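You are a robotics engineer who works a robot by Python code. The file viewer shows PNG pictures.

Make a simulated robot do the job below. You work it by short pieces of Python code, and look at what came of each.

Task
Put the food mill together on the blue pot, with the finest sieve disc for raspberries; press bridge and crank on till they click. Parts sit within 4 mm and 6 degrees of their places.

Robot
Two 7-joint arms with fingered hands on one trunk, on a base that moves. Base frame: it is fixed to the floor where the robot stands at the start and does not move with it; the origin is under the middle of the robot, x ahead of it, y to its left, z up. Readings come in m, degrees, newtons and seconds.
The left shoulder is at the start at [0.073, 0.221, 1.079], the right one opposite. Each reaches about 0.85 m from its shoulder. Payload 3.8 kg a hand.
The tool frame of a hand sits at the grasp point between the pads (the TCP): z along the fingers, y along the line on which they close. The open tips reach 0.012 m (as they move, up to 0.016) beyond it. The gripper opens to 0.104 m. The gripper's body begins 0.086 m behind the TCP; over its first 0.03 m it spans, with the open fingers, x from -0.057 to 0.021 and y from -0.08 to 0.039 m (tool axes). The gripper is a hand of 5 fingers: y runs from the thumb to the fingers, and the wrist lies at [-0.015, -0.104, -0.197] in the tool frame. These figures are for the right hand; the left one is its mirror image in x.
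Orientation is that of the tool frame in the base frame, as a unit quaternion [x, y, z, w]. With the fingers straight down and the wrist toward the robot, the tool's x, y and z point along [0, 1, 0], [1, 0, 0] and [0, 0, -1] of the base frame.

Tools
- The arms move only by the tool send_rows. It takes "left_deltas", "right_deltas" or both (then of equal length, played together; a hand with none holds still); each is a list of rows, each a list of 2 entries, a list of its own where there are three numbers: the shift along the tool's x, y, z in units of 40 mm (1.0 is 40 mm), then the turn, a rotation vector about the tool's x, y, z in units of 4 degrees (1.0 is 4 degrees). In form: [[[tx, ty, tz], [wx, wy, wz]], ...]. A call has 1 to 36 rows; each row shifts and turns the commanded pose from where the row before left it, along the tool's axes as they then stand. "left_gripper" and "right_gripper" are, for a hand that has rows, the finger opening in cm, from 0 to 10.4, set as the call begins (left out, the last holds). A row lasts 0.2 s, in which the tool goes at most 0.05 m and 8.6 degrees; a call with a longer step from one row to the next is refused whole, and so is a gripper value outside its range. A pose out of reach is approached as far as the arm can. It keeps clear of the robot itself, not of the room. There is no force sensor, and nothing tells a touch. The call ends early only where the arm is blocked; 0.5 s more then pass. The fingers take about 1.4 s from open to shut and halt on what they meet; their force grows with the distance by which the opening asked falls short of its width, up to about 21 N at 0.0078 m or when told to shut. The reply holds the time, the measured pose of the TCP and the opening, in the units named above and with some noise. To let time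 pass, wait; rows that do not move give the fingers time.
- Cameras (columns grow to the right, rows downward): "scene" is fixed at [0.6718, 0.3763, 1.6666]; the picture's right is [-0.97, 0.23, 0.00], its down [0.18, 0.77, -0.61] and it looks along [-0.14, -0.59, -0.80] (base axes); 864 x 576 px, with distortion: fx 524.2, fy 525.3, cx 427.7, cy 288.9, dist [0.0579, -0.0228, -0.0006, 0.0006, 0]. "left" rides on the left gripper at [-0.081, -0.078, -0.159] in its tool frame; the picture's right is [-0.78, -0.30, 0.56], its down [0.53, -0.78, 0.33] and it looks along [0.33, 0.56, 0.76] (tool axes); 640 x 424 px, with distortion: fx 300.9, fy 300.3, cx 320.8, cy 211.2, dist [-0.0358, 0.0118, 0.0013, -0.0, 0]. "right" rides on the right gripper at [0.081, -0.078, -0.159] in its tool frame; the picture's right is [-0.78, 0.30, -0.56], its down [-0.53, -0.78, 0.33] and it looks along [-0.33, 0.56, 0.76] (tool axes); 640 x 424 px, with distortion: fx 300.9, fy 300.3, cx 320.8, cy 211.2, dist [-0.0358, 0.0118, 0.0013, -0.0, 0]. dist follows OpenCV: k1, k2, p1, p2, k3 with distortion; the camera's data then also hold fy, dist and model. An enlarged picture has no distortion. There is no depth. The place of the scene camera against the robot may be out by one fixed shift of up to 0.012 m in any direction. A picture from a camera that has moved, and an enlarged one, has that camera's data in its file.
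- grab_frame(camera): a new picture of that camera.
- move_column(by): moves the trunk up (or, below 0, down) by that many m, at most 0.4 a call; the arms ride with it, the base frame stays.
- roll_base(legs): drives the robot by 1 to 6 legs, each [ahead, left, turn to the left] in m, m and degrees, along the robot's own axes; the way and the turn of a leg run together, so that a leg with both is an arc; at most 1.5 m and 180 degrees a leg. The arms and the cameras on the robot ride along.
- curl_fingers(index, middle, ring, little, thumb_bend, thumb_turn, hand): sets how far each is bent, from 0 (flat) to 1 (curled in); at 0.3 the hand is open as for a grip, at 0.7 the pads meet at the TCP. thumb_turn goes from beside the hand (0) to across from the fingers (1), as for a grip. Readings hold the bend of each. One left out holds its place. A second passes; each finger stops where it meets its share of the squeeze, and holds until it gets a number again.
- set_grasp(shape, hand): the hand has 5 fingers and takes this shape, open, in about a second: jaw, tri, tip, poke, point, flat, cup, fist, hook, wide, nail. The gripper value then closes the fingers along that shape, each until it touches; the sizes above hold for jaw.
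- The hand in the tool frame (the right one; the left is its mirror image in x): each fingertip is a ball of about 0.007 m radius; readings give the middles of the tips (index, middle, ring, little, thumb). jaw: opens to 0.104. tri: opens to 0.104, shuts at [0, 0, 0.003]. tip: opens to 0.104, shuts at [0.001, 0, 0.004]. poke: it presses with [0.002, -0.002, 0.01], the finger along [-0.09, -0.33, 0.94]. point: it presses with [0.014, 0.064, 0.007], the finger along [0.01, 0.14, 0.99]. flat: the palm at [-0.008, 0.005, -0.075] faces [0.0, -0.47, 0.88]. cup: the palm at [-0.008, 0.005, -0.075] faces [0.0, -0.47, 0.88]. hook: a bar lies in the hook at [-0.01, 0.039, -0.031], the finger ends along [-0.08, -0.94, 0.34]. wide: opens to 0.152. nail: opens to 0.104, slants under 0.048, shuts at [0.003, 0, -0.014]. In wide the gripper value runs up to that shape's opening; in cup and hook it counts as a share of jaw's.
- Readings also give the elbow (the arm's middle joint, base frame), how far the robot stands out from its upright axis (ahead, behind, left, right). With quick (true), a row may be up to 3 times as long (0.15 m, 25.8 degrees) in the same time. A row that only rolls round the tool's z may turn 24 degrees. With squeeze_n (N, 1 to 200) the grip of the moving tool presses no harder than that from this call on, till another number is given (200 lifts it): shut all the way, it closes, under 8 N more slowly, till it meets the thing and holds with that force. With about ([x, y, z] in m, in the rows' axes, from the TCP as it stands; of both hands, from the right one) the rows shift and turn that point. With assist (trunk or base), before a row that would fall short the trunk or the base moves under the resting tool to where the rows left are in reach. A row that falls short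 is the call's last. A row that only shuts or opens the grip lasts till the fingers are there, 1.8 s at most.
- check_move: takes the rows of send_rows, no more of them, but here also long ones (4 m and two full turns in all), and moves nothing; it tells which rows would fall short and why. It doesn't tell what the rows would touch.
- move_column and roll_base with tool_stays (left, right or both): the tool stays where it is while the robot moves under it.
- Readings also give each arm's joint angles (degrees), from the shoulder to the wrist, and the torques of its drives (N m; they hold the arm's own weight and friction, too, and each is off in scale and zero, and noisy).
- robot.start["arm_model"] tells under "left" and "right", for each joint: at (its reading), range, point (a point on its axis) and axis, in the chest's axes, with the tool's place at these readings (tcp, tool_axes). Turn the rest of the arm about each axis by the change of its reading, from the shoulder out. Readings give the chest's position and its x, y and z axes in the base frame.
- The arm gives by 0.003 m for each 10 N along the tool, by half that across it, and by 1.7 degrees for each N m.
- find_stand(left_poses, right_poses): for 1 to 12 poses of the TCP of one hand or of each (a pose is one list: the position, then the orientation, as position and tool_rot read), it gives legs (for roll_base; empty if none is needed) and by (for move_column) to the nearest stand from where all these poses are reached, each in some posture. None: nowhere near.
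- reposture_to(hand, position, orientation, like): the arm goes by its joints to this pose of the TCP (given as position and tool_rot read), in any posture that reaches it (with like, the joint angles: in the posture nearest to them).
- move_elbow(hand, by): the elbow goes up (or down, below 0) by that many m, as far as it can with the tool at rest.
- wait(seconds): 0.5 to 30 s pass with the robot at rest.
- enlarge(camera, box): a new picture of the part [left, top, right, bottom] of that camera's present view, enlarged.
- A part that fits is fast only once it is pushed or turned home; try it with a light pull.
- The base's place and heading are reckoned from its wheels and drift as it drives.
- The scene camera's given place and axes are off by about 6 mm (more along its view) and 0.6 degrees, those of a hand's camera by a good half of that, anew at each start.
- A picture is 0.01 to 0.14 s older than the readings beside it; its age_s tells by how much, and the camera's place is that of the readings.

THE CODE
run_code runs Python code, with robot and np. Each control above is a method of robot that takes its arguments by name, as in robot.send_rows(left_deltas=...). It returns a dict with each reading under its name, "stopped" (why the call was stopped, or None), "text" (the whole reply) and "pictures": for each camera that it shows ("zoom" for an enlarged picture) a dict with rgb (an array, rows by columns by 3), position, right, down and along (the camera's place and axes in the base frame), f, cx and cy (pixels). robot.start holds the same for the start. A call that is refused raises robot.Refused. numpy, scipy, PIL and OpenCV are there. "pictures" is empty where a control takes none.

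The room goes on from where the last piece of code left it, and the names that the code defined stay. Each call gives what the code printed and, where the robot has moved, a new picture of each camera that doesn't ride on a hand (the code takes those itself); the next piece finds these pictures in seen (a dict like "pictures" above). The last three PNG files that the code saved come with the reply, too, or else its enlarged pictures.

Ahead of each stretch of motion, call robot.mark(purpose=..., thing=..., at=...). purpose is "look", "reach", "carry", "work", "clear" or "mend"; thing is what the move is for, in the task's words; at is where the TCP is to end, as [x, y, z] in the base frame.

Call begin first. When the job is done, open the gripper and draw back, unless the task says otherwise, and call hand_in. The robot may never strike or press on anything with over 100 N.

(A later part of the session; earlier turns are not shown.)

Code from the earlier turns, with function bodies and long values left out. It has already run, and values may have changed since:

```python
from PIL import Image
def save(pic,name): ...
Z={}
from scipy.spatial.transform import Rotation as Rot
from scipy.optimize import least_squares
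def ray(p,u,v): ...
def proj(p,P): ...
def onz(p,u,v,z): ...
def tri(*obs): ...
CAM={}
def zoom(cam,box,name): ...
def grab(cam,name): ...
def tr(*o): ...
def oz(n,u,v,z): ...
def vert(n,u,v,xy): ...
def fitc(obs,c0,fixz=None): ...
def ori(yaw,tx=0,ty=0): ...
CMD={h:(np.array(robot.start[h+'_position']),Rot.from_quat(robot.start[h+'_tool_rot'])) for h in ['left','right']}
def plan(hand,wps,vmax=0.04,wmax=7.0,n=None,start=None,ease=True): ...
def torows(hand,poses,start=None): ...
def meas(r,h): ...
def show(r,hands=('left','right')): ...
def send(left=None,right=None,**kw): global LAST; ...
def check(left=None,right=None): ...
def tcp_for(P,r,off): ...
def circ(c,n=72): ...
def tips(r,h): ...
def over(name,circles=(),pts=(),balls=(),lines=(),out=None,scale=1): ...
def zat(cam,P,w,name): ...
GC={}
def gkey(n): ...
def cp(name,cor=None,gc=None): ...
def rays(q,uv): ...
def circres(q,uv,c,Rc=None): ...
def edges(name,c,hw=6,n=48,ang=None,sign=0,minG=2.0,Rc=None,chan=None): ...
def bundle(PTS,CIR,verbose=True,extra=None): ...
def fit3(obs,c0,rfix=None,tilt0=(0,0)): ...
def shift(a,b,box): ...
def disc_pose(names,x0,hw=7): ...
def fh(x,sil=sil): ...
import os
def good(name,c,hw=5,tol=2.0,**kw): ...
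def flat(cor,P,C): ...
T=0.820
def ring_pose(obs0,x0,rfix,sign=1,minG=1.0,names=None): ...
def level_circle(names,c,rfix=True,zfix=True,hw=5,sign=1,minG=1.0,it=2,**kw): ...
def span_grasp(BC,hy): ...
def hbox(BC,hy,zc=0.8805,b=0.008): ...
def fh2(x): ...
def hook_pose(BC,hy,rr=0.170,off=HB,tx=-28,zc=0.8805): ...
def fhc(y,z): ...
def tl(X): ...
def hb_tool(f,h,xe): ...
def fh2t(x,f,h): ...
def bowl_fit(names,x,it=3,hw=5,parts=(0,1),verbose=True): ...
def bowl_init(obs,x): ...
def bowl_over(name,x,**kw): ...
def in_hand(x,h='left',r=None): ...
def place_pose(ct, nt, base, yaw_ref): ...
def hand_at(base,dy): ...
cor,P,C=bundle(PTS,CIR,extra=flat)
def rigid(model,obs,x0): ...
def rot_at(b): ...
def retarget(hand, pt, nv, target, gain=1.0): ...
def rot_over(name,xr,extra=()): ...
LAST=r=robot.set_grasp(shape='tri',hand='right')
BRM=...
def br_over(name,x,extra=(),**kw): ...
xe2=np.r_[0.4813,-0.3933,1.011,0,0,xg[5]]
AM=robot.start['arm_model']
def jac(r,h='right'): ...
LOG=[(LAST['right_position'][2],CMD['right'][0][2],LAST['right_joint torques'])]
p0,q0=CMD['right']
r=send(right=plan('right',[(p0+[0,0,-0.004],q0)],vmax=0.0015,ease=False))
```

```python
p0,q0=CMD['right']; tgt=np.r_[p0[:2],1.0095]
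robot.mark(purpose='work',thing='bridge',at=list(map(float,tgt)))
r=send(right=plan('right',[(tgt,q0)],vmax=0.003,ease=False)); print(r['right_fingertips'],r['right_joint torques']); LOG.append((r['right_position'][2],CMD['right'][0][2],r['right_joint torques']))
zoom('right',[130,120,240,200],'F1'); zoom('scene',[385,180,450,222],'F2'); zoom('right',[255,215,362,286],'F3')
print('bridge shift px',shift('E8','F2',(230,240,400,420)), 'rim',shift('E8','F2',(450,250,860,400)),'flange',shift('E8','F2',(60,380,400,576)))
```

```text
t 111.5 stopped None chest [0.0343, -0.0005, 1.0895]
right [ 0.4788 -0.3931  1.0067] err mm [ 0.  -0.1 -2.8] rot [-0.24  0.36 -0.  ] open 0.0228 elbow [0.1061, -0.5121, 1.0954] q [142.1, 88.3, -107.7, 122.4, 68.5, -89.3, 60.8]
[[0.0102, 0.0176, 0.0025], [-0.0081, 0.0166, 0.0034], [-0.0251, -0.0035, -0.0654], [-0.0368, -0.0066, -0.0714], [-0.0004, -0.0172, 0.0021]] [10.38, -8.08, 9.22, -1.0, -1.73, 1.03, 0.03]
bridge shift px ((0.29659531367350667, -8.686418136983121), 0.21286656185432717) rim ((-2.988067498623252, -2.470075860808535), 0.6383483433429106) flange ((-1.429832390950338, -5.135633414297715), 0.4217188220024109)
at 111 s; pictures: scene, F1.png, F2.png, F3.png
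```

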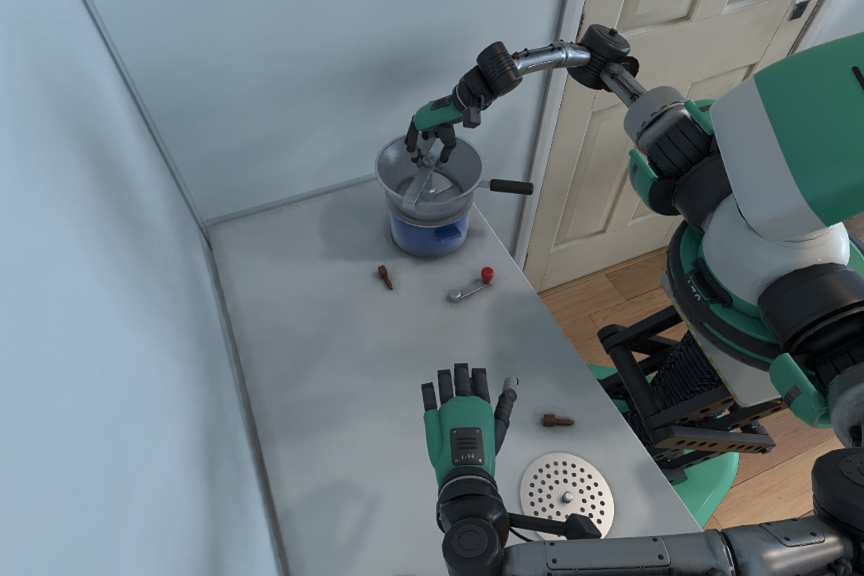

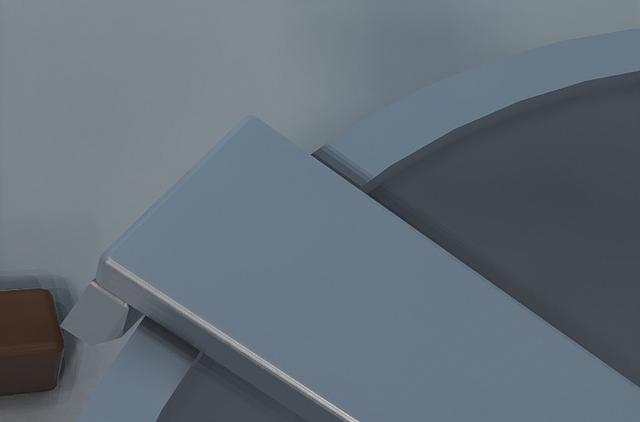

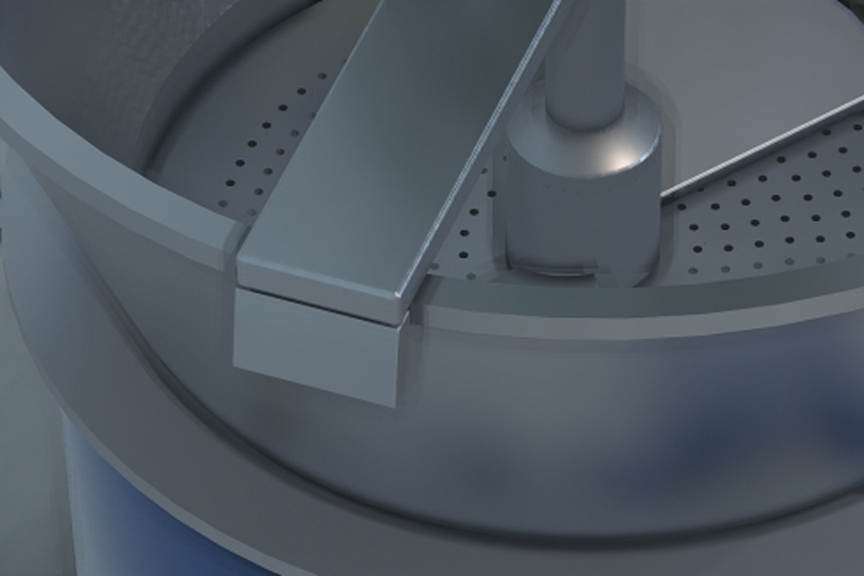

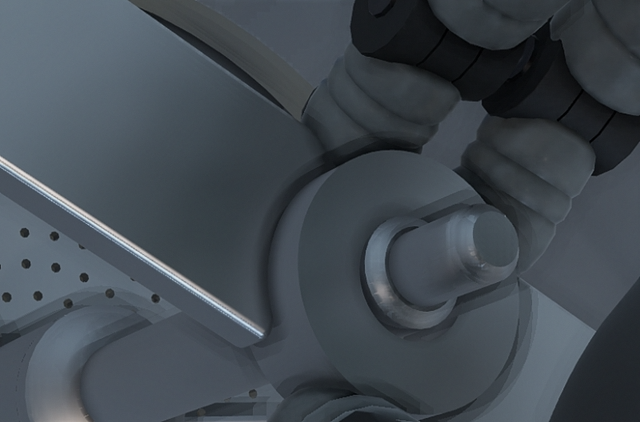

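```python
p0,q0=CMD['right']
r=send(right=plan('right',[(np.r_[p0[0]+0.0003,p0[1]+0.001,1.0048],q0)],vmax=0.003,ease=False))
robot.mark(purpose='clear',thing='bridge',at=list(map(float,CMD['right'][0]+[0,0,0.05])))
r=send(right=[CMD['right']],right_gripper=4.4); print(r['right_joint torques'],r['right_fingertips'])
def fk(qd,r,h='right'):
    m=AM[h]; q=np.radians(np.array(qd)-m['at']); Rr=np.eye(3); t=np.zeros(3); pts=[]; axs=[]
    for i in range(7):
        p_=Rr@np.array(m['point'][i])+t; a=Rr@np.array(m['axis'][i]); a/=np.linalg.norm(a); pts.append(p_); axs.append(a)
        Ri=Rot.from_rotvec(a*q[i]).as_matrix(); Rr=Ri@Rr; t=Ri@(t-p_)+p_
    Cx=np.array(r['chest axes']).T; c=np.array(r['chest position'])
    return Cx@(Rr@np.array(m['tcp'])+t)+c, Cx@Rr@np.array(m['tool_axes']).T, np.array(pts)@Cx.T+c, np.array(axs)@Cx.T
a=fk(r['right_joint angles'],r); print(a[0],r['right_position'],a[2][3],r['right_elbow'])
def ik(p,q,ez,q0,r):
    rg=np.array(AM['right']['range'])
    def f(x):
        t,Rm,pts,_=fk(x,r); return np.r_[(t-p)*1000,np.degrees(Rot.from_matrix(Rm@q.as_matrix().T).as_rotvec())*3,(pts[3][2]-ez)*100]
    s=least_squares(f,np.clip(q0,rg[:,0]+.1,rg[:,1]-.1),bounds=(rg[:,0],rg[:,1])); return s.x,np.abs(s.fun[:6]).max(),fk(s.x,r)[2]
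CH=P['chub'].copy()
for yaw in (-45,-60,-74,-90):
    for ez in (0.98,1.06,1.14,1.22):
        x,e,pts=ik(np.r_[CH[:2],0.836],ori(yaw),ez,np.array([110,40,-105,120,70,-100,110.]),r)
        print(yaw,ez,'err',round(e,1),'elbow',pts[3].round(3),'q',x.round(0))
```

```text
t 112.3 stopped None chest [0.034, -0.0004, 1.0898]
right [ 0.4791 -0.3937  1.0065] err mm [ 0.  -1.7  1.7] rot [-0.32  0.05 -0.  ] open 0.0217 elbow [0.1068, -0.5141, 1.0943] q [141.8, 88.5, -107.7, 122.8, 68.1, -88.9, 61.2]
t 114.0 stopped None chest [0.0339, -0.0002, 1.0897]
right [ 0.4792 -0.3932  1.006 ] err mm [ 0.1 -1.2  1.2] rot [-0.32  0.05 -0.  ] open 0.0439 elbow [0.1057, -0.5121, 1.0945] q [141.7, 88.4, -107.8, 122.7, 68.1, -88.9, 61.2]
[7.35, -7.61, 6.19, -0.46, -0.78, 0.42, -0.05] [[0.0088, 0.0283, 0.004], [-0.0092, 0.0287, 0.0039], [-0.025, -0.0073, -0.0556], [-0.0372, -0.0084, -0.0624], [-0.0006, -0.0297, 0.0038]]
[ 0.4794 -0.3926  1.0061] [0.4792, -0.3932, 1.006] [ 0.1067 -0.5123  1.0969] [0.1057, -0.5121, 1.0945]
-45 0.98 err 0.0 elbow [ 0.253 -0.429  0.98 ] q [  70.   50.  -65.  126.   36. -114.  104.]
-45 1.06 err 0.0 elbow [ 0.268 -0.439  1.06 ] q [  97.   54.  -93.  126.   50. -103.  115.]
-45 1.14 err 0.0 elbow [ 0.276 -0.424  1.14 ] q [ 123.   49. -120.  126.   60.  -91.  124.]
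-45 1.22 err 0.0 elbow [ 0.276 -0.38   1.22 ] q [ 142.   37. -141.  126.   70.  -75.  131.]
-60 0.98 err 0.9 elbow [ 0.282 -0.42   1.028] q [  88.   48.  -83.  121.   50. -115.  125.]
-60 1.06 err 0.0 elbow [ 0.288 -0.419  1.06 ] q [  97.   48.  -93.  121.   56. -111.  129.]
-60 1.14 err 0.0 elbow [ 0.294 -0.404  1.14 ] q [ 121.   44. -118.  121.   68.  -97.  136.]
-60 1.22 err 0.0 elbow [ 0.292 -0.359  1.22 ] q [ 140.   32. -138.  121.   80.  -81.  141.]
-74 0.98 err 1.3 elbow [ 0.301 -0.404  1.063] q [  99.   44.  -94.  116.   62. -115.  141.]
-74 1.06 err 0.1 elbow [ 0.303 -0.403  1.066] q [  99.   44.  -95.  115.   63. -115.  142.]
-74 1.14 err 0.0 elbow [ 0.308 -0.387  1.14 ] q [ 120.   40. -117.  115.   75. -102.  147.]
-74 1.22 err 0.0 elbow [ 0.303 -0.34   1.22 ] q [ 138.   28. -138.  115.   89.  -84.  150.]
-90 0.98 err 1.3 elbow [ 0.315 -0.386  1.085] q [ 105.   40. -100.  109.   75. -115.  157.]
-90 1.06 err 0.3 elbow [ 0.316 -0.385  1.087] q [ 105.   40. -101.  108.   75. -115.  157.]
-90 1.14 err 0.0 elbow [ 0.318 -0.371  1.14 ] q [ 119.   36. -116.  108.   85. -105.  159.]
-90 1.22 err 0.0 elbow [ 0.312 -0.32   1.22 ] q [ 137.   24. -138.  108.  100.  -87.  158.]
at 114 s; pictures: scene
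```

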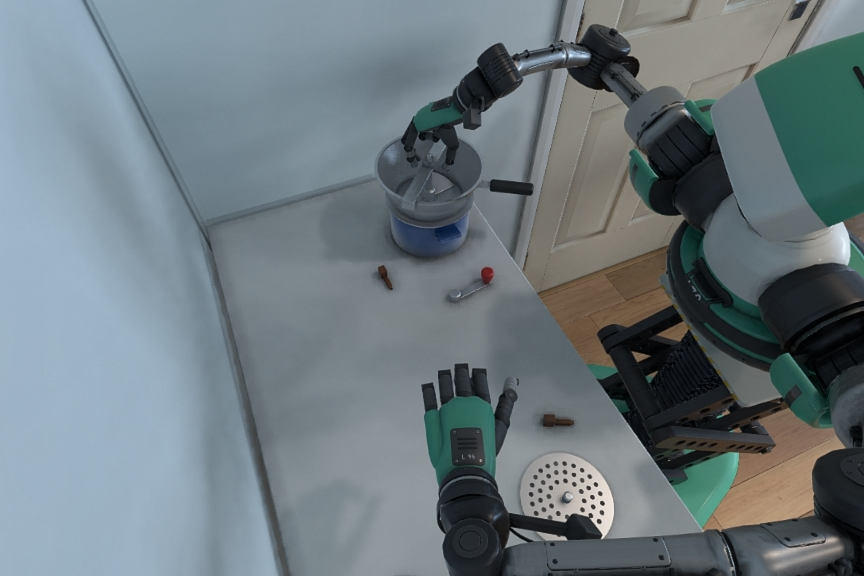

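```python
qc=ori(-68); Gc=np.r_[CH[:2],0.8320]-qc.apply([-0.0003,0.0008,0.0036])
p0,q0=CMD['right']
ps=plan('right',[(p0+[0,0,0.035],q0),(p0+[0,0.04,0.055],ori(-36)),([0.476,-0.225,1.045],ori(-58)),(Gc+[0,0.008,0.14],qc),(Gc+[0,0,0.055],qc)],vmax=0.04)
print(len(ps)); r=check(right=ps+plan('right',[(Gc,qc)],start=ps[-1]))
if 'every row is in reach' in r:
    robot.mark(purpose='reach',thing='crank',at=list(map(float,Gc)))
    r=send(right=ps,right_gripper=4.0); print(r['right_fingertips'])
    zoom('right',[200,200,440,400],'G1'); zat('left',np.r_[CH[0]-0.03,CH[1],0.85],130,'G2'); zoom('scene',[350,100,520,260],'G3')
    kc=[np.r_[CH,0.0085],np.r_[CH[:2],CH[2]-0.002,0.0105],np.r_[CH[:2],T,0.0105]]
    over('G1',circles=kc,balls=tips(r,'right')); over('G2',circles=kc,balls=tips(r,'right'))
```

```text
12
every row is in reach
right fingertips at the last pose, as now bent (base frame): [[0.496, -0.222, 0.832], [0.479, -0.228, 0.832], [0.451, -0.201, 0.892], [0.439, -0.204, 0.898], [0.465, -0.17, 0.833]]
t 116.9 stopped None chest [0.0322, -0.0003, 1.0924]
right [ 0.4765 -0.1989  0.8908] err mm [ 0.4 -1.6  0.2] rot [-0.16  0.2   0.15] open 0.0392 elbow [0.2872, -0.39, 1.1959] q [133.1, 39.5, -121.8, 118.3, 81.9, -98.3, 139.8]
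[[0.0087, 0.0272, 0.0037], [-0.0085, 0.027, 0.0045], [-0.0257, -0.0068, -0.0551], [-0.0359, -0.0083, -0.0618], [-0.0005, -0.0276, 0.0025]]
at 117 s; pictures: scene, G3.png, G1_o.png, G2_o.png
```

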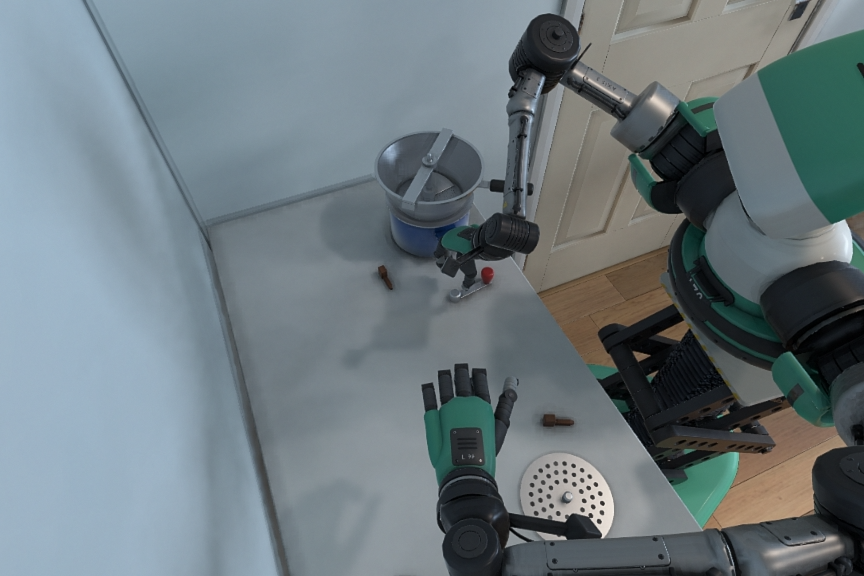

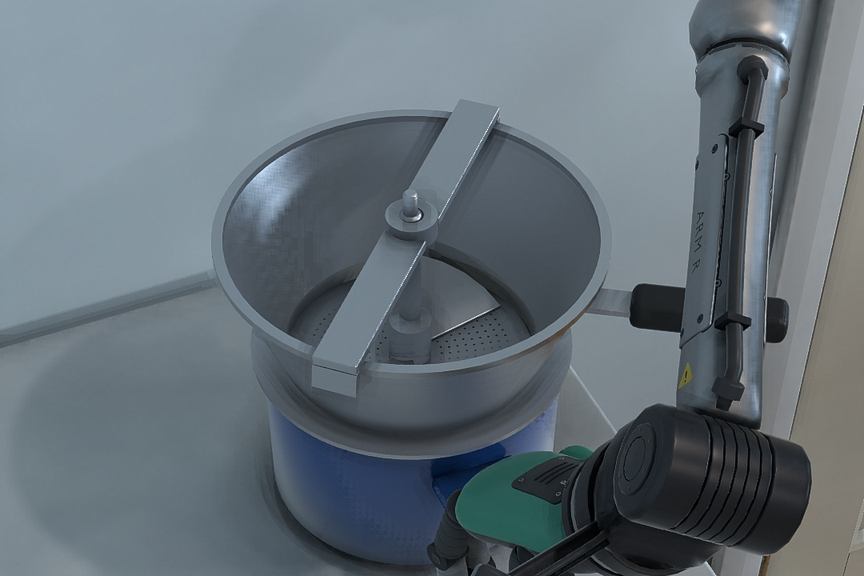

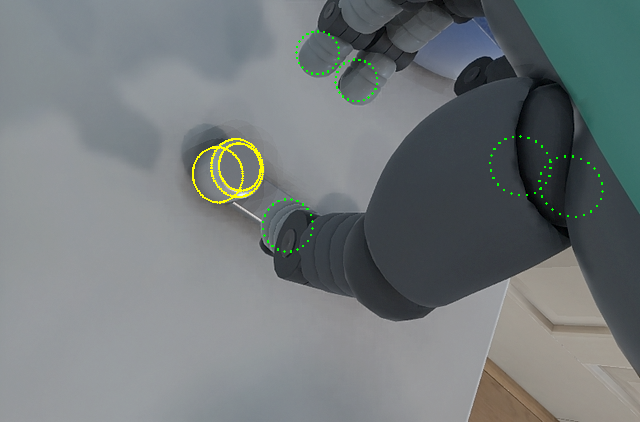

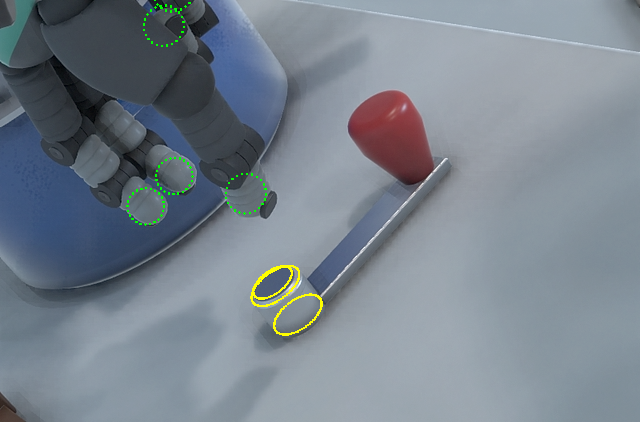

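```python
zoom('right',[235,240,342,311],'G4'); zat('left',np.r_[CH[0]-0.03,CH[1],0.84],107,'G5'); zoom('scene',[395,135,467,183],'G6')
for nm,o in [('arm end top near',[('G2',447,159),('b1',376,121),('e3',214,342)]),('arm root near',[('G2',321,296),('b1',237,189)])]: print(nm,tr(*o))
```

```text
arm end top near (array([ 0.3932, -0.2154,  0.8234]), [0.0008, 0.0008, 0.0004])
arm root near (array([ 0.4648, -0.1952,  0.822 ]), [0.0001, 0.0001])
at 117 s; pictures: G4.png, G5.png, G6.png
```

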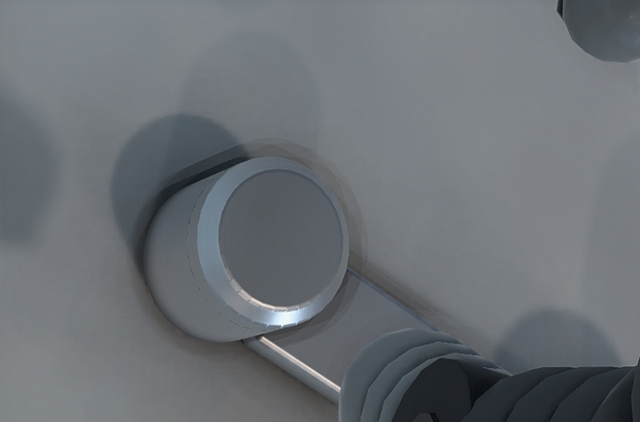

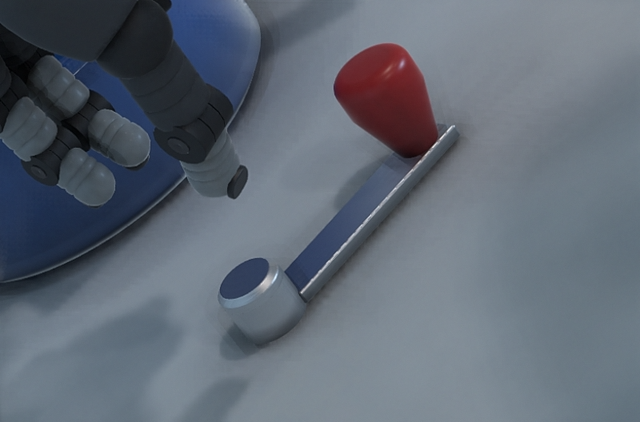

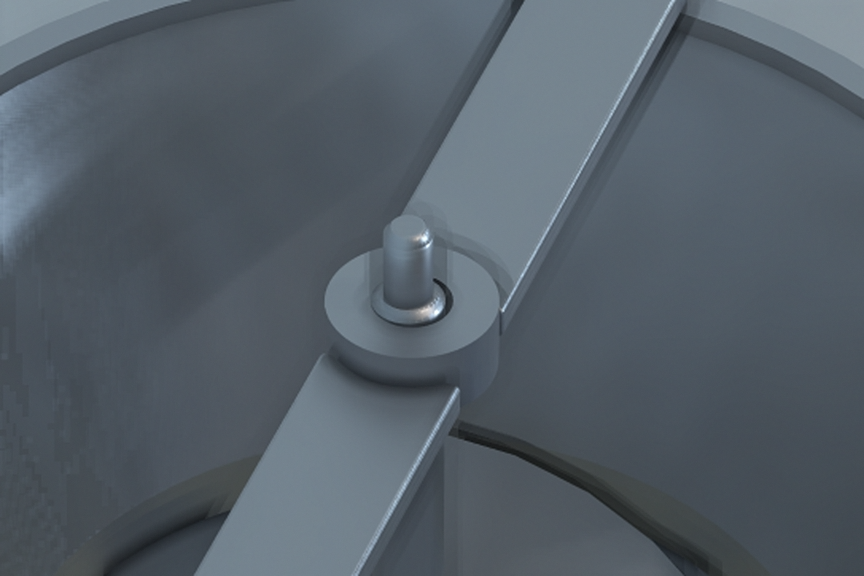

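```python
ct_,_=fitc({'G4':[(219,235),(281,169),(343,240),(283,307),(237,186),(326,290)],'G5':[(220,293),(268,263),(255,258),(236,298)]},np.r_[CH,0.0085]); print(ct_)
print(fitc({'G4':[(197,238),(272,157),(270,325),(349,240)]},np.r_[CH[:2],CH[2]-0.002,0.0105],fixz=CH[2]-0.002))
c1,_=fitc({'G4':[(219,235),(281,169),(343,240),(283,307),(237,186),(326,290)]},np.r_[CH,0.0085],fixz=CH[2]); print(c1)
cc=(CH[:2]+c1[:2])/2
Gc=np.r_[cc,0.8318]-qc.apply([0.0,0.0006,0.0036])
r=send(right=plan('right',[(Gc+[-0.0002,0.0006,0],qc)],vmax=0.018))
p,q=meas(r,'right'); hub_t=q.inv().apply(np.r_[cc,0.8318]-p); print('hub in tool',hub_t)
if not r['stopped'] and np.abs(hub_t[:2]).max()<0.0025:
    r=send(right=[CMD['right']],right_gripper=1.0,squeeze_n=200); print(r['right_fingertips'],r['right_bend'])
zoom('right',[230,200,390,320],'G7'); zat('left',np.r_[CH[0]-0.03,CH[1],0.84],107,'G8')
over('G7',circles=kc[:2],balls=tips(r,'right')); os.remove('G7.png')
```

```text
[ 0.4757 -0.1988  0.8373  0.0089]
(array([ 0.4759, -0.1982,  0.8365,  0.0108]), array([-0.7,  0.7,  0.6, -0.7,  0. ]))
[ 0.4759 -0.1983  0.8385  0.0089]
t 118.5 stopped None chest [0.0323, -0.0001, 1.0923]
right [ 0.4747 -0.1977  0.8362] err mm [-0.9 -0.6  0.8] rot [-0.13  0.09  0.15] open 0.0392 elbow [0.3021, -0.382, 1.1691] q [126.5, 37.9, -124.4, 117.5, 76.1, -94.6, 144.1]
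hub in tool [0.001  0.001  0.0044]
t 119.9 stopped None chest [0.0324, -0.0001, 1.0923]
right [ 0.4745 -0.1978  0.8361] err mm [-1.1 -0.7  0.7] rot [-0.13  0.09  0.15] open 0.017 elbow [0.3021, -0.382, 1.1691] q [126.5, 37.9, -124.4, 117.6, 76.1, -94.6, 144.1]
[[0.0081, 0.0156, 0.0042], [-0.0093, 0.0136, 0.0023], [-0.0253, -0.0071, -0.0615], [-0.0365, -0.0079, -0.0677], [-0.0002, -0.0137, 0.002]] [0.64, 0.66, 0.99, 1.0, 0.64, 1.0]
at 120 s; pictures: scene, G8.png, G7_o.png
```

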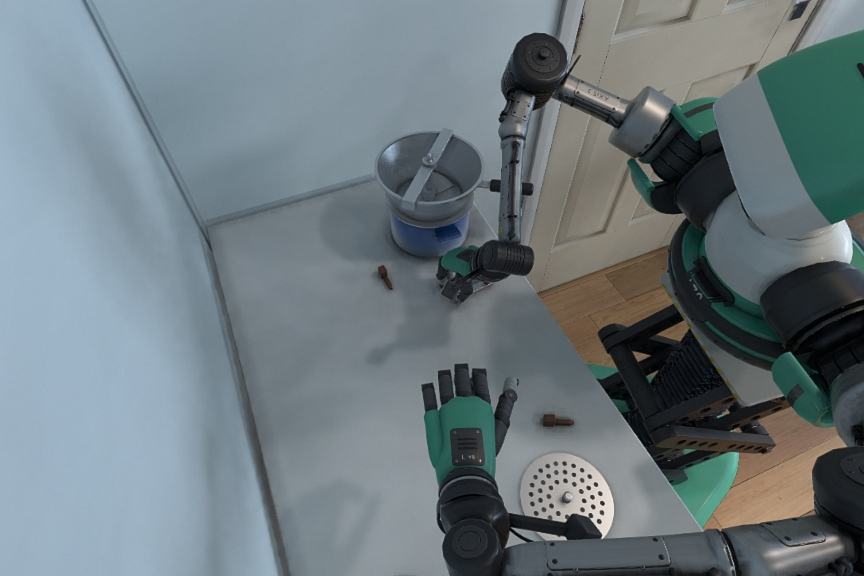

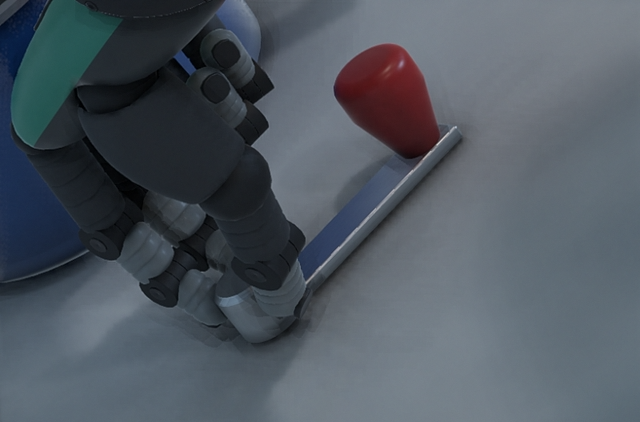

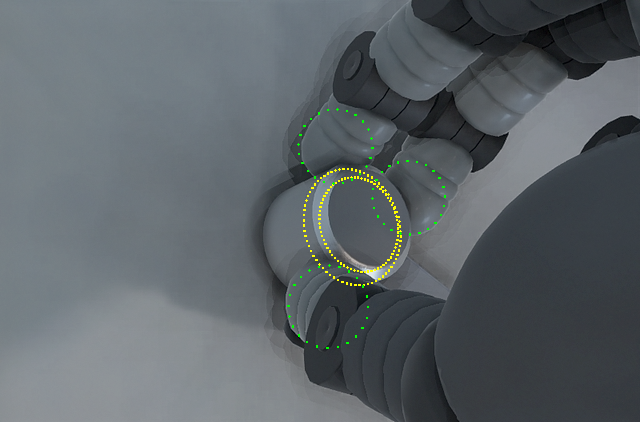

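```python
robot.mark(purpose='carry',thing='crank',at=[0.482,-0.393,1.026])
p0,q0=CMD['right']
r=send(right=plan('right',[(p0+[0,0.004,0.05],q0)],vmax=0.018)); print(r['right_fingertips'],r['right_bend'])
zoom('right',[230,200,390,320],'H1'); zat('left',np.r_[CH[0]-0.03,CH[1],0.89],107,'H2'); zoom('scene',[425,235,515,305],'H3')
print('moved px hub vs grip picture',shift('G7','H1',(250,150,420,300)))
```

```text
t 121.4 stopped None chest [0.0344, 0.0006, 1.0881]
right [ 0.4766 -0.1923  0.8853] err mm [ 1.   0.8 -0.1] rot [-0.13  0.09  0.15] open 0.0162 elbow [0.2934, -0.3839, 1.1892] q [133.6, 38.7, -121.7, 118.5, 82.5, -98.2, 140.7]
[[0.0092, 0.0143, 0.0041], [-0.0089, 0.0122, 0.0029], [-0.0249, -0.0034, -0.066], [-0.0372, -0.0049, -0.0699], [-0.0002, -0.0137, 0.002]] [0.64, 0.66, 1.0, 1.0, 0.64, 1.0]
moved px hub vs grip picture ((5.258294668840605, 1.5921294092042189), 0.46842069011264376)
at 121 s; pictures: scene, H1.png, H2.png, H3.png
```

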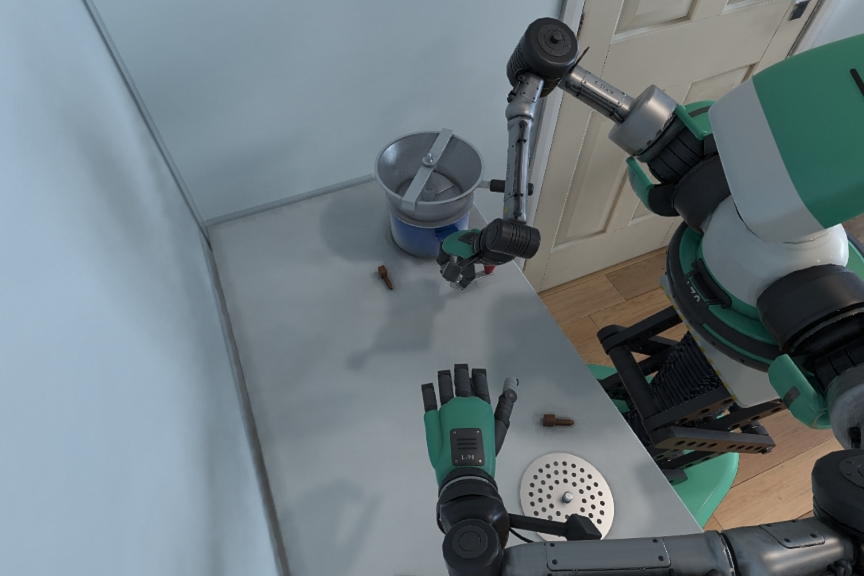

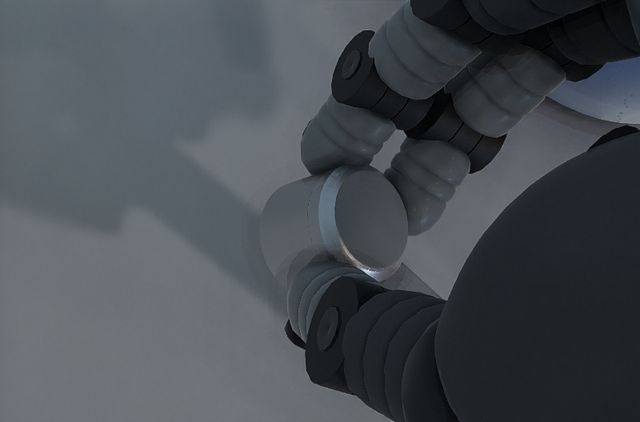

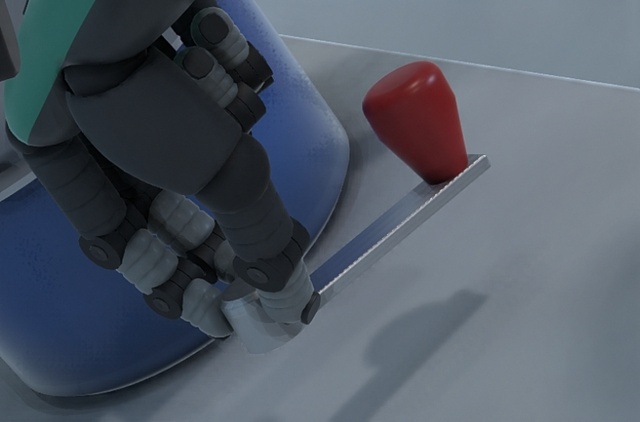

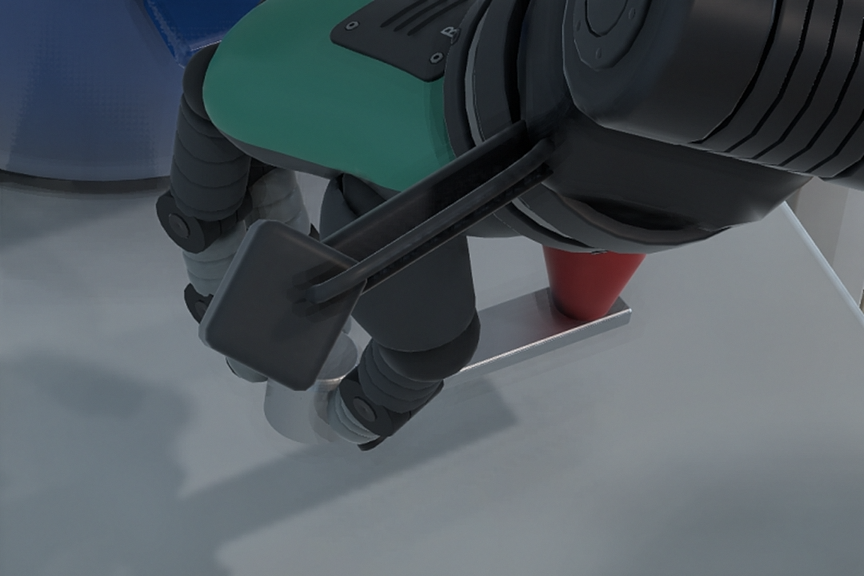

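```python
KO=np.array([0.4759,-0.1983,T])
e_=tr(('G5',456,127),('b1',376,121),('e3',214,342)); print(e_)
KM={'end':e_[0]-KO,'top':np.array([0,0,0.0182])}; KM['end'][2]=0.004
KC={'flat':(0.0182,0.0089),'sh':(0.0163,0.0108),'bot':(0.0,0.0108)}
def crank_fit(pobs,cobs,x0):
    Q={o[0]:cp(o[0]) for o in pobs+cobs}
    def f(x):
        Rr=Rot.from_rotvec(x[3:]); r=[]
        for n,k,u,v in pobs: r.append((proj(Q[n],x[:3]+Rr.apply(KM[k]))[0]-[u,v])/Q[n]['f']*np.linalg.norm(x[:3]-Q[n]['position'])*1000*0.5)
        for n,k,uv in cobs: r.append(circres(Q[n],uv,np.r_[x[:3]+Rr.apply([0,0,KC[k][0]]),KC[k][1]],Rr.as_matrix())/Q[n]['f']*np.linalg.norm(x[:3]-Q[n]['position'])*1000*(2 if CAM[n]=='right' else 0.7))
        return np.concatenate(r)
    s=least_squares(f,x0,x_scale=[1e-3]*3+[.01]*3); x=s.x; n_=Rot.from_rotvec(x[3:]).apply([0,0,1])
    p,q=meas(LAST,'right')
    print('base',x[:3],'axis',n_,'tilt',np.degrees(np.arccos(n_[2])).round(1),'res',s.fun.round(1)); print('in tool',q.inv().apply(x[:3]-p),q.inv().apply(n_))
    return x
def crank_over(name,x,extra=(),**kw):
    Rr=Rot.from_rotvec(x[3:]); a=np.linspace(0,2*np.pi,49); E=np.c_[np.cos(a),np.sin(a),0*a]
    over(name,lines=[x[:3]+Rr.apply(E*rr+[0,0,z]) for z,rr in KC.values()],circles=list(extra),pts=[x[:3]+Rr.apply(KM['end'])],**kw)
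print('table check'); crank_fit([('G5','end',456,127),('b1','end',376,121)],[('G4','flat',[(219,235),(281,169),(343,240),(283,307),(237,186),(326,290)]),('G4','bot',[(145,262),(158,210),(165,315),(215,341)])],np.r_[KO,0,0,0])
xk=crank_fit([('H2','end',487,157),('H3','end',631,309)],[('H1','flat',[(335,210),(362,167),(408,228),(383,267),(348,247),(394,185)]),('H1','bot',[(259,235),(268,197),(272,275)]),('H2','bot',[(258,353),(290,341)]),('H3','bot',[(266,418),(300,443)])],np.r_[KO+[0,0.004,0.05],0,0,0])
crank_over('H1',xk); crank_over('H2',xk)
```

```text
(array([ 0.3931, -0.2154,  0.8231]), [0.0011, 0.001, 0.0006])
table check
base [ 0.476  -0.198   0.8199] axis [-0.0101 -0.0229  0.9997] tilt 1.4 res [-0.5 -0.1 -0.1  0.6 -0.2  0.2 -0.2  0.3 -0.1 -0.3  0.  -0.3 -0.1  0. ]
in tool [-0.0026  0.0049  0.0654] [-0.0204  0.019  -0.9996]
base [ 0.4783 -0.1936  0.8704] axis [-0.1065 -0.1506  0.9828] tilt 10.6 res [-0.6 -0.1 -0.1  0.6  0.1 -0.6 -1.3 -0.6  0.3 -1.2 -0.6 -0.3 -1.2 -0.9 -1.5 -0.4 -0.6]
in tool [0.0011 0.0018 0.0149] [-0.1577  0.1009 -0.9823]
at 121 s; pictures: H1_o.png, H2_o.png
```

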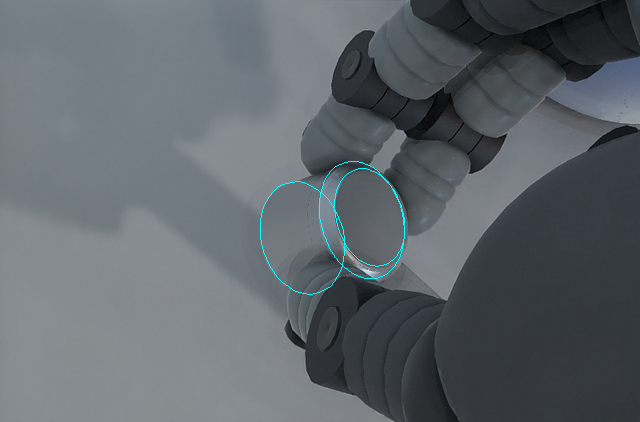

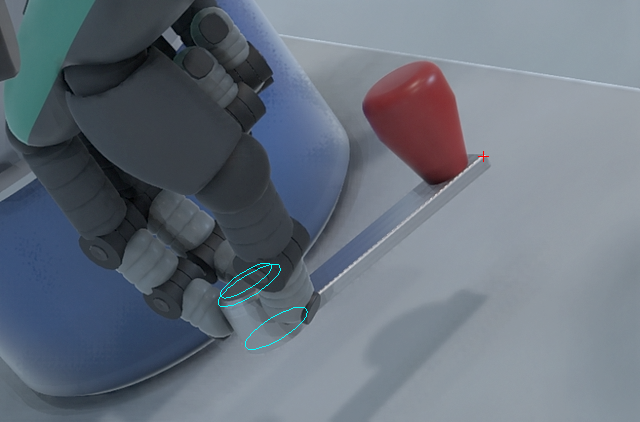

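```python
ST=oz('G6',408,226,1.0260); print('shaft top',ST, 'bridge hub',oz('G6',412,301,1.0102))
kt=np.array([0.0011,0.0016,0.0149]); kn=np.array([-0.155,0.09,-0.984]); kn/=np.linalg.norm(kn)
def k_at(b,yaw): return place_pose(kt,kn,b,ori(yaw))
w=[k_at([0.478,-0.195,0.96],-64),k_at([0.479,-0.24,1.04],-54),k_at([0.482,-0.36,1.052],-38),k_at(np.r_[ST[:2],1.037],-35)]
ps=plan('right',w,vmax=0.033); print(len(ps))
r=check(right=ps+plan('right',[k_at(np.r_[ST[:2],1.0],-35)],start=ps[-1]))
if 'every row is in reach' in r:
    r=send(right=ps); print(r['right_fingertips'],r['right_bend'])
    zoom('right',[230,200,390,320],'I1'); zat('left',np.r_[ST[0]-0.02,ST[1],1.04],107,'I2'); zoom('scene',[395,105,485,175],'I3')
```

```text
shaft top [ 0.4822 -0.3919  1.026 ] bridge hub [ 0.4813 -0.393   1.0102]
13
every row is in reach
right fingertips at the last pose, as now bent (base frame): [[0.498, -0.392, 1.011], [0.486, -0.405, 1.015], [0.464, -0.396, 1.083], [0.457, -0.404, 1.089], [0.47, -0.382, 1.012]]
t 124.6 stopped None chest [0.0337, 0.0008, 1.0892]
right [ 0.4815 -0.3899  1.0528] err mm [ 1.  -0.6  1.1] rot [0.06 0.15 0.12] open 0.016 elbow [0.1411, -0.5015, 1.1401] q [152.7, 77.1, -115.1, 119.3, 67.5, -99.9, 64.4]
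[[0.0082, 0.0142, 0.0031], [-0.0089, 0.0122, 0.0029], [-0.0249, -0.0034, -0.066], [-0.0372, -0.0049, -0.0699], [-0.0017, -0.0138, 0.0016]] [0.65, 0.66, 1.0, 1.0, 0.64, 1.0]
at 125 s; pictures: scene, I1.png, I2.png, I3.png
```

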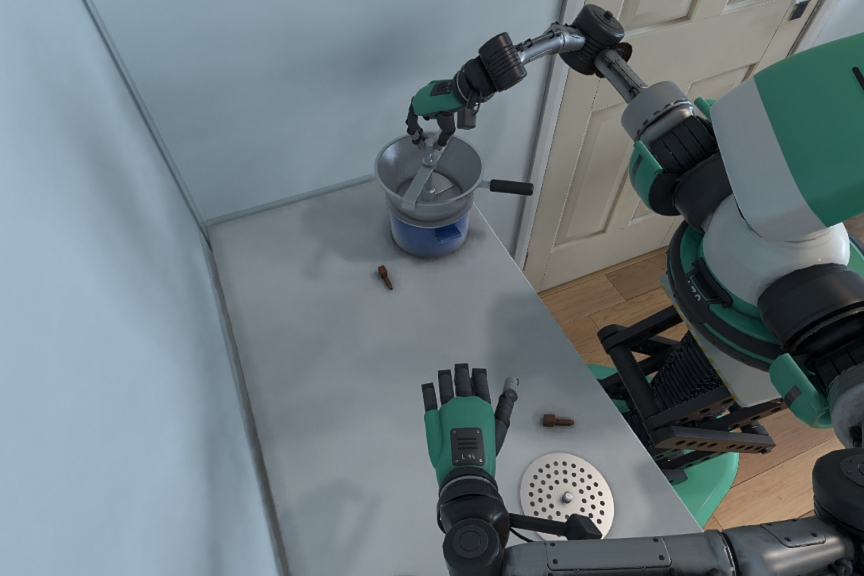

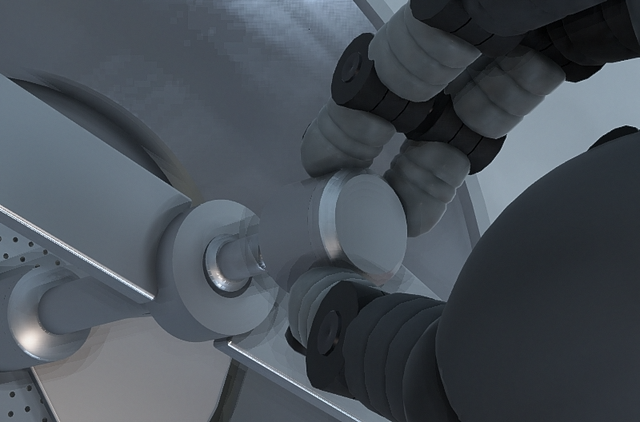

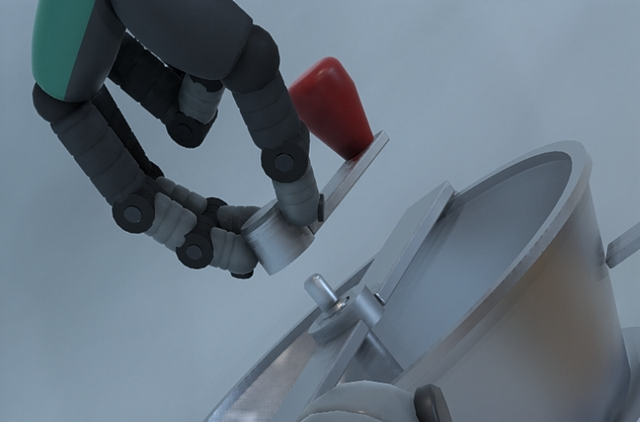

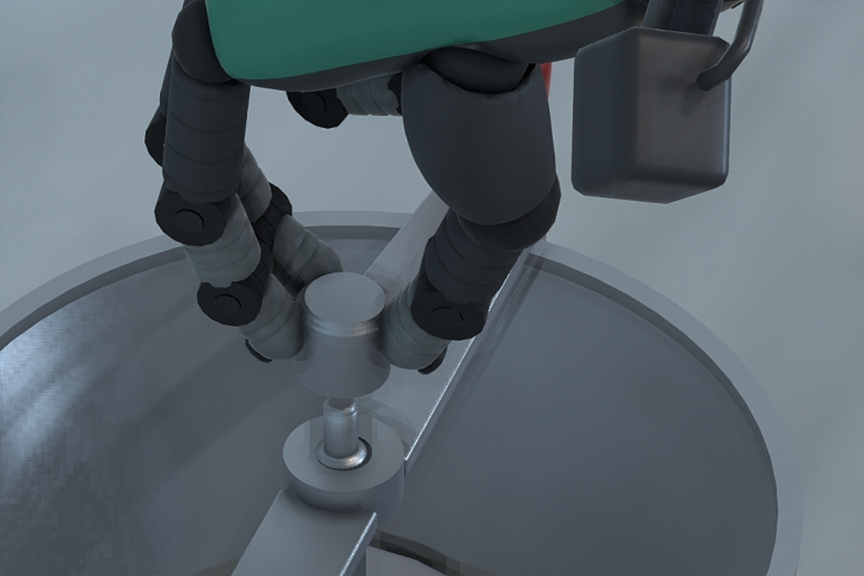

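```python
# true up the left camera's present pose on the bridge hub, shaft top and far bridge end
ST,e=tr(('G6',408,226),('I2',312,280)); print(ST,e)
gl=gkey('I2'); base_g=GC.get(gl,np.zeros(6)).copy()
def fl(d):
    gc=dict(GC); gc[gl]=base_g+np.r_[0,0,0,d[0],0,d[1]]
    return proj(cp('I2',None,gc),[0.4822,-0.3921,1.0260])[0]-[312,280]
s=least_squares(fl,[0,0],x_scale=1e-3); print('left shift',s.x); GC[gl]=base_g+np.r_[0,0,0,s.x[0],0,s.x[1]]
print('bridge hub',tr(('I1',226,269),('I3',343,453)),'shoulder',tr(('I1',230,264),('I3',341,450)))
xk=crank_fit([('I2','end',384,131)],[('I1','flat',[(335,215),(362,174),(407,235),(380,275),(346,252),(394,192)]),('I1','bot',[(259,235),(268,200)]),('I2','bot',[(270,275),(314,237),(295,260)]),('I2','sh',[(242,234)]),('I3','flat',[(304,297),(345,273),(385,297),(344,322)]),('I3','bot',[(343,398),(300,375)])],np.r_[0.482,-0.392,1.037,0,0,np.radians(33)])
sc=[np.r_[0.4822,-0.3921,1.026,0.003],np.r_[0.4822,-0.3921,1.0107,0.004],np.r_[0.4813,-0.393,1.0102,0.0138]]
for n in ['I1','I2','I3']: crank_over(n,xk,sc)
```

```text
[ 0.4813 -0.395   1.0235] [0.0002, 0.0002]
left shift [0.0009 0.002 ]
bridge hub (array([ 0.481 , -0.3954,  1.0082]), [0.0002, 0.0002]) shoulder (array([ 0.4817, -0.3955,  1.0094]), [0.0004, 0.0004])
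base [ 0.4821 -0.3918  1.0377] axis [-0.0287  0.0084  0.9996] tilt 1.7 res [ 0.1  0.2  0.2 -0.  -0.6 -0.6  0.5 -0.3 -0.3 -0.2 -0.2  0.2 -0.4 -0.3 -0.1  0.9 -0.3 -0.7 -1.3 -0.1]
in tool [0.0012 0.0003 0.0152] [-0.1652  0.059  -0.9845]
at 125 s; pictures: I1_o.png, I2_o.png, I3_o.png
```

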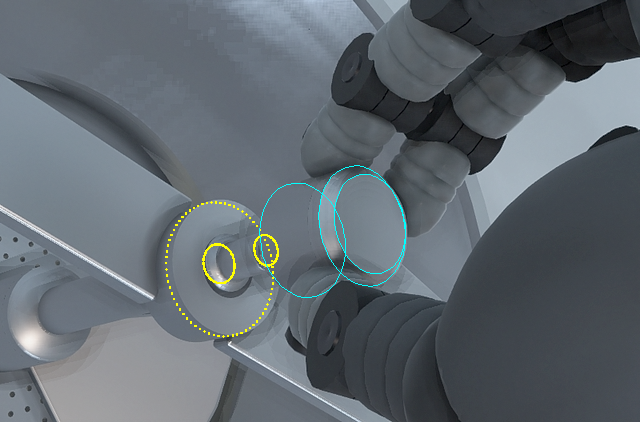

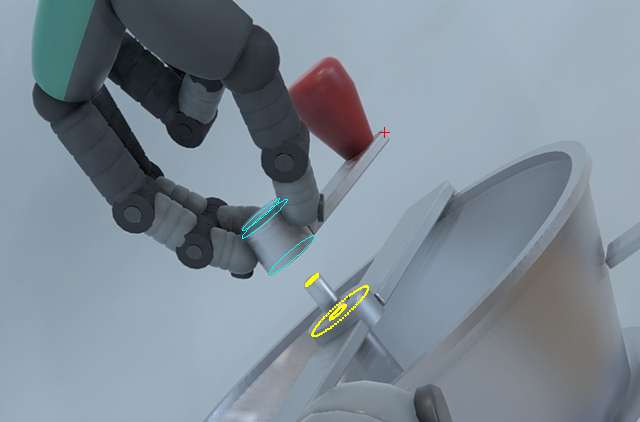

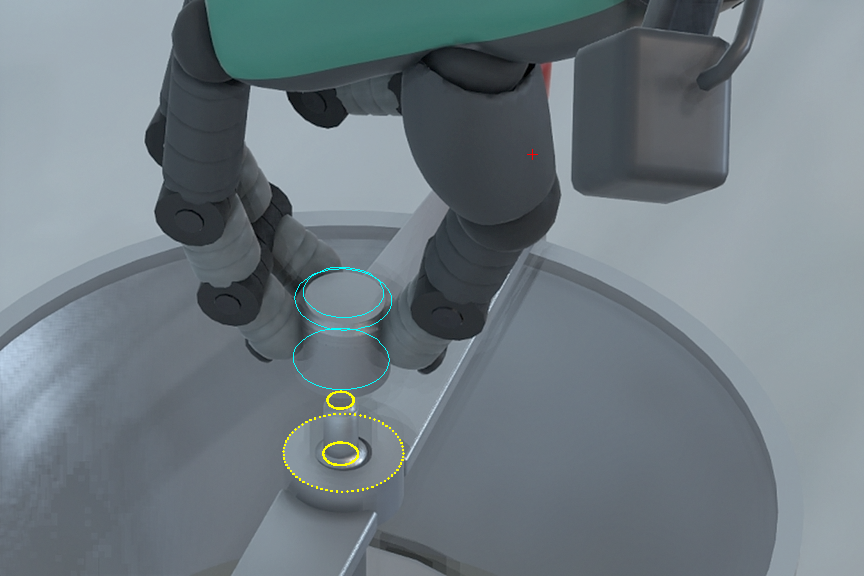

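```python
HUBC=np.array([0.4813,-0.393,1.0102,0.0138])
def true_up(name,uv,c=HUBC):
    g=gkey(name); b=GC.get(g,np.zeros(6)).copy()
    def f(d):
        gc=dict(GC); gc[g]=b+np.r_[0,0,0,d]; return np.r_[circres(cp(name,None,gc),uv,c),d/0.002]
    s=least_squares(f,np.zeros(3),x_scale=1e-3); GC[g]=b+np.r_[0,0,0,s.x]; print('shift',s.x,s.fun.round(1))
print(fitc({'G6':[(324,300),(412,356),(499,303),(360,255),(350,339),(475,339)]},HUBC,fixz=1.0102))
true_up('I1',[(172,265),(220,200),(185,217),(186,316),(230,338),(265,320),(250,211)])
xk=crank_fit([('I2','end',384,131)],[('I1','flat',[(335,215),(362,174),(407,235),(380,275),(346,252),(394,192)]),('I1','bot',[(259,235),(268,200)]),('I2','bot',[(270,275),(314,237),(295,260)]),('I2','sh',[(242,234)]),('I3','flat',[(304,297),(345,273),(385,297),(344,322)]),('I3','bot',[(343,398),(300,375)])],xk)
print('shoulder',tr(('I1',230,264),('I3',341,450)))
for n in ['I1','I3']: crank_over(n,xk,sc)
```

```text
(array([ 0.4812, -0.3934,  1.0102,  0.0139]), array([-0.8,  0.4, -0.1,  0.7,  0.5, -0.2, -0. ]))
shift [ 0.0004 -0.0019 -0.004 ] [ 1.6 -0.9 -0.7 -2.2 -0.4 -0.2 -0.9  0.2 -0.9 -2. ]
base [ 0.4818 -0.3901  1.0374] axis [-0.0134  0.0024  0.9999] tilt 0.8 res [ 0.1  0.2 -0.   0.3  0.4  0.1  0.3  0.3  0.3  0.  -0.3  0.3  0.1 -0.8 -0.2  0.   0.1  0.2 -0.4  0.1]
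in tool [ 0.0024 -0.001   0.0152] [-0.1613  0.0749 -0.9841]
shoulder (array([ 0.4819, -0.3935,  1.0107]), [0.0001, 0.0001])
at 125 s; pictures: I1_o.png, I3_o.png
```

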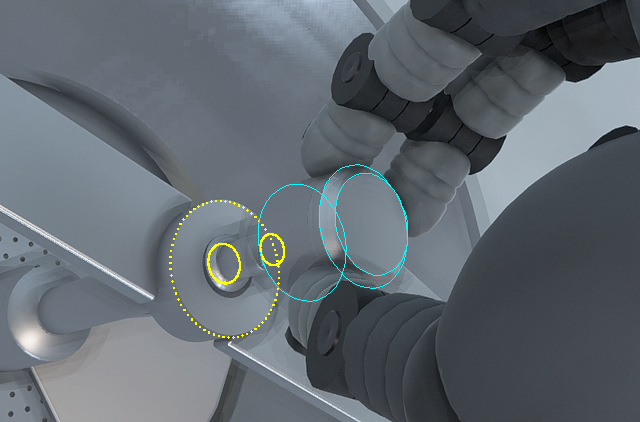

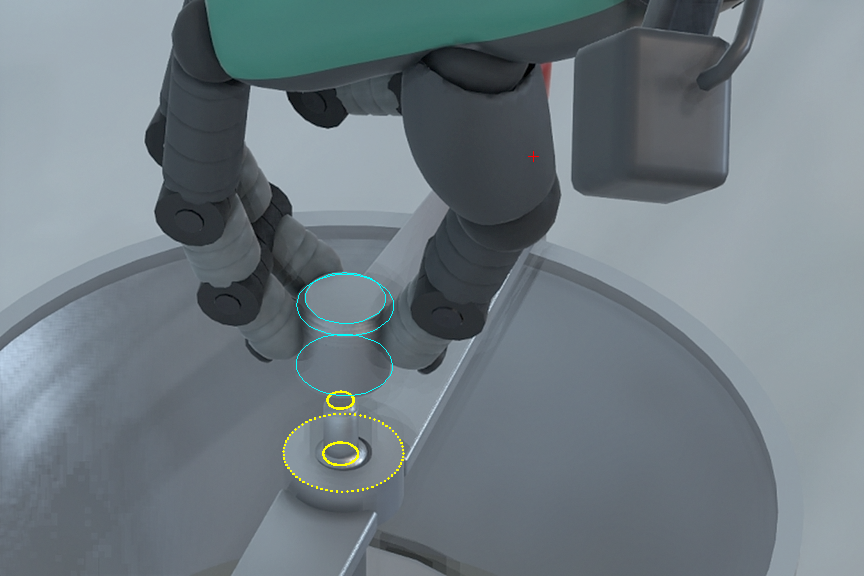

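```python
p0,q0=CMD['right']
r=send(right=plan('right',[(p0+[0.0003,-0.0021,-0.0095],q0)],vmax=0.004,ease=False))
zoom('right',[230,200,390,320],'J1'); zoom('left',[270,55,377,126],'_t'); os.remove('_t.png'); zat('left',np.r_[ST[0]-0.02,ST[1],1.04],107,'J2'); zoom('scene',[395,125,467,173],'J3')
def crop(name,box,s,out):
    im=Image.fromarray((255*(np.asarray(Z[name]['rgb'])/255.)**0.7).astype(np.uint8)).crop(box); im.resize((int(im.width*s),int(im.height*s)),Image.BICUBIC).save(out+'.png')
os.remove('J2.png'); crop('J2',(230,190,400,340),4,'J2c')
```

```text
t 125.7 stopped None chest [0.0338, 0.0007, 1.0892]
right [ 0.4803 -0.3921  1.0422] err mm [-0.5 -0.7  0. ] rot [0.   0.24 0.01] open 0.0157 elbow [0.1377, -0.5011, 1.1365] q [151.8, 78.1, -115.5, 120.2, 66.3, -99.2, 64.9]
at 126 s; pictures: scene, J1.png, J3.png, J2c.png
```

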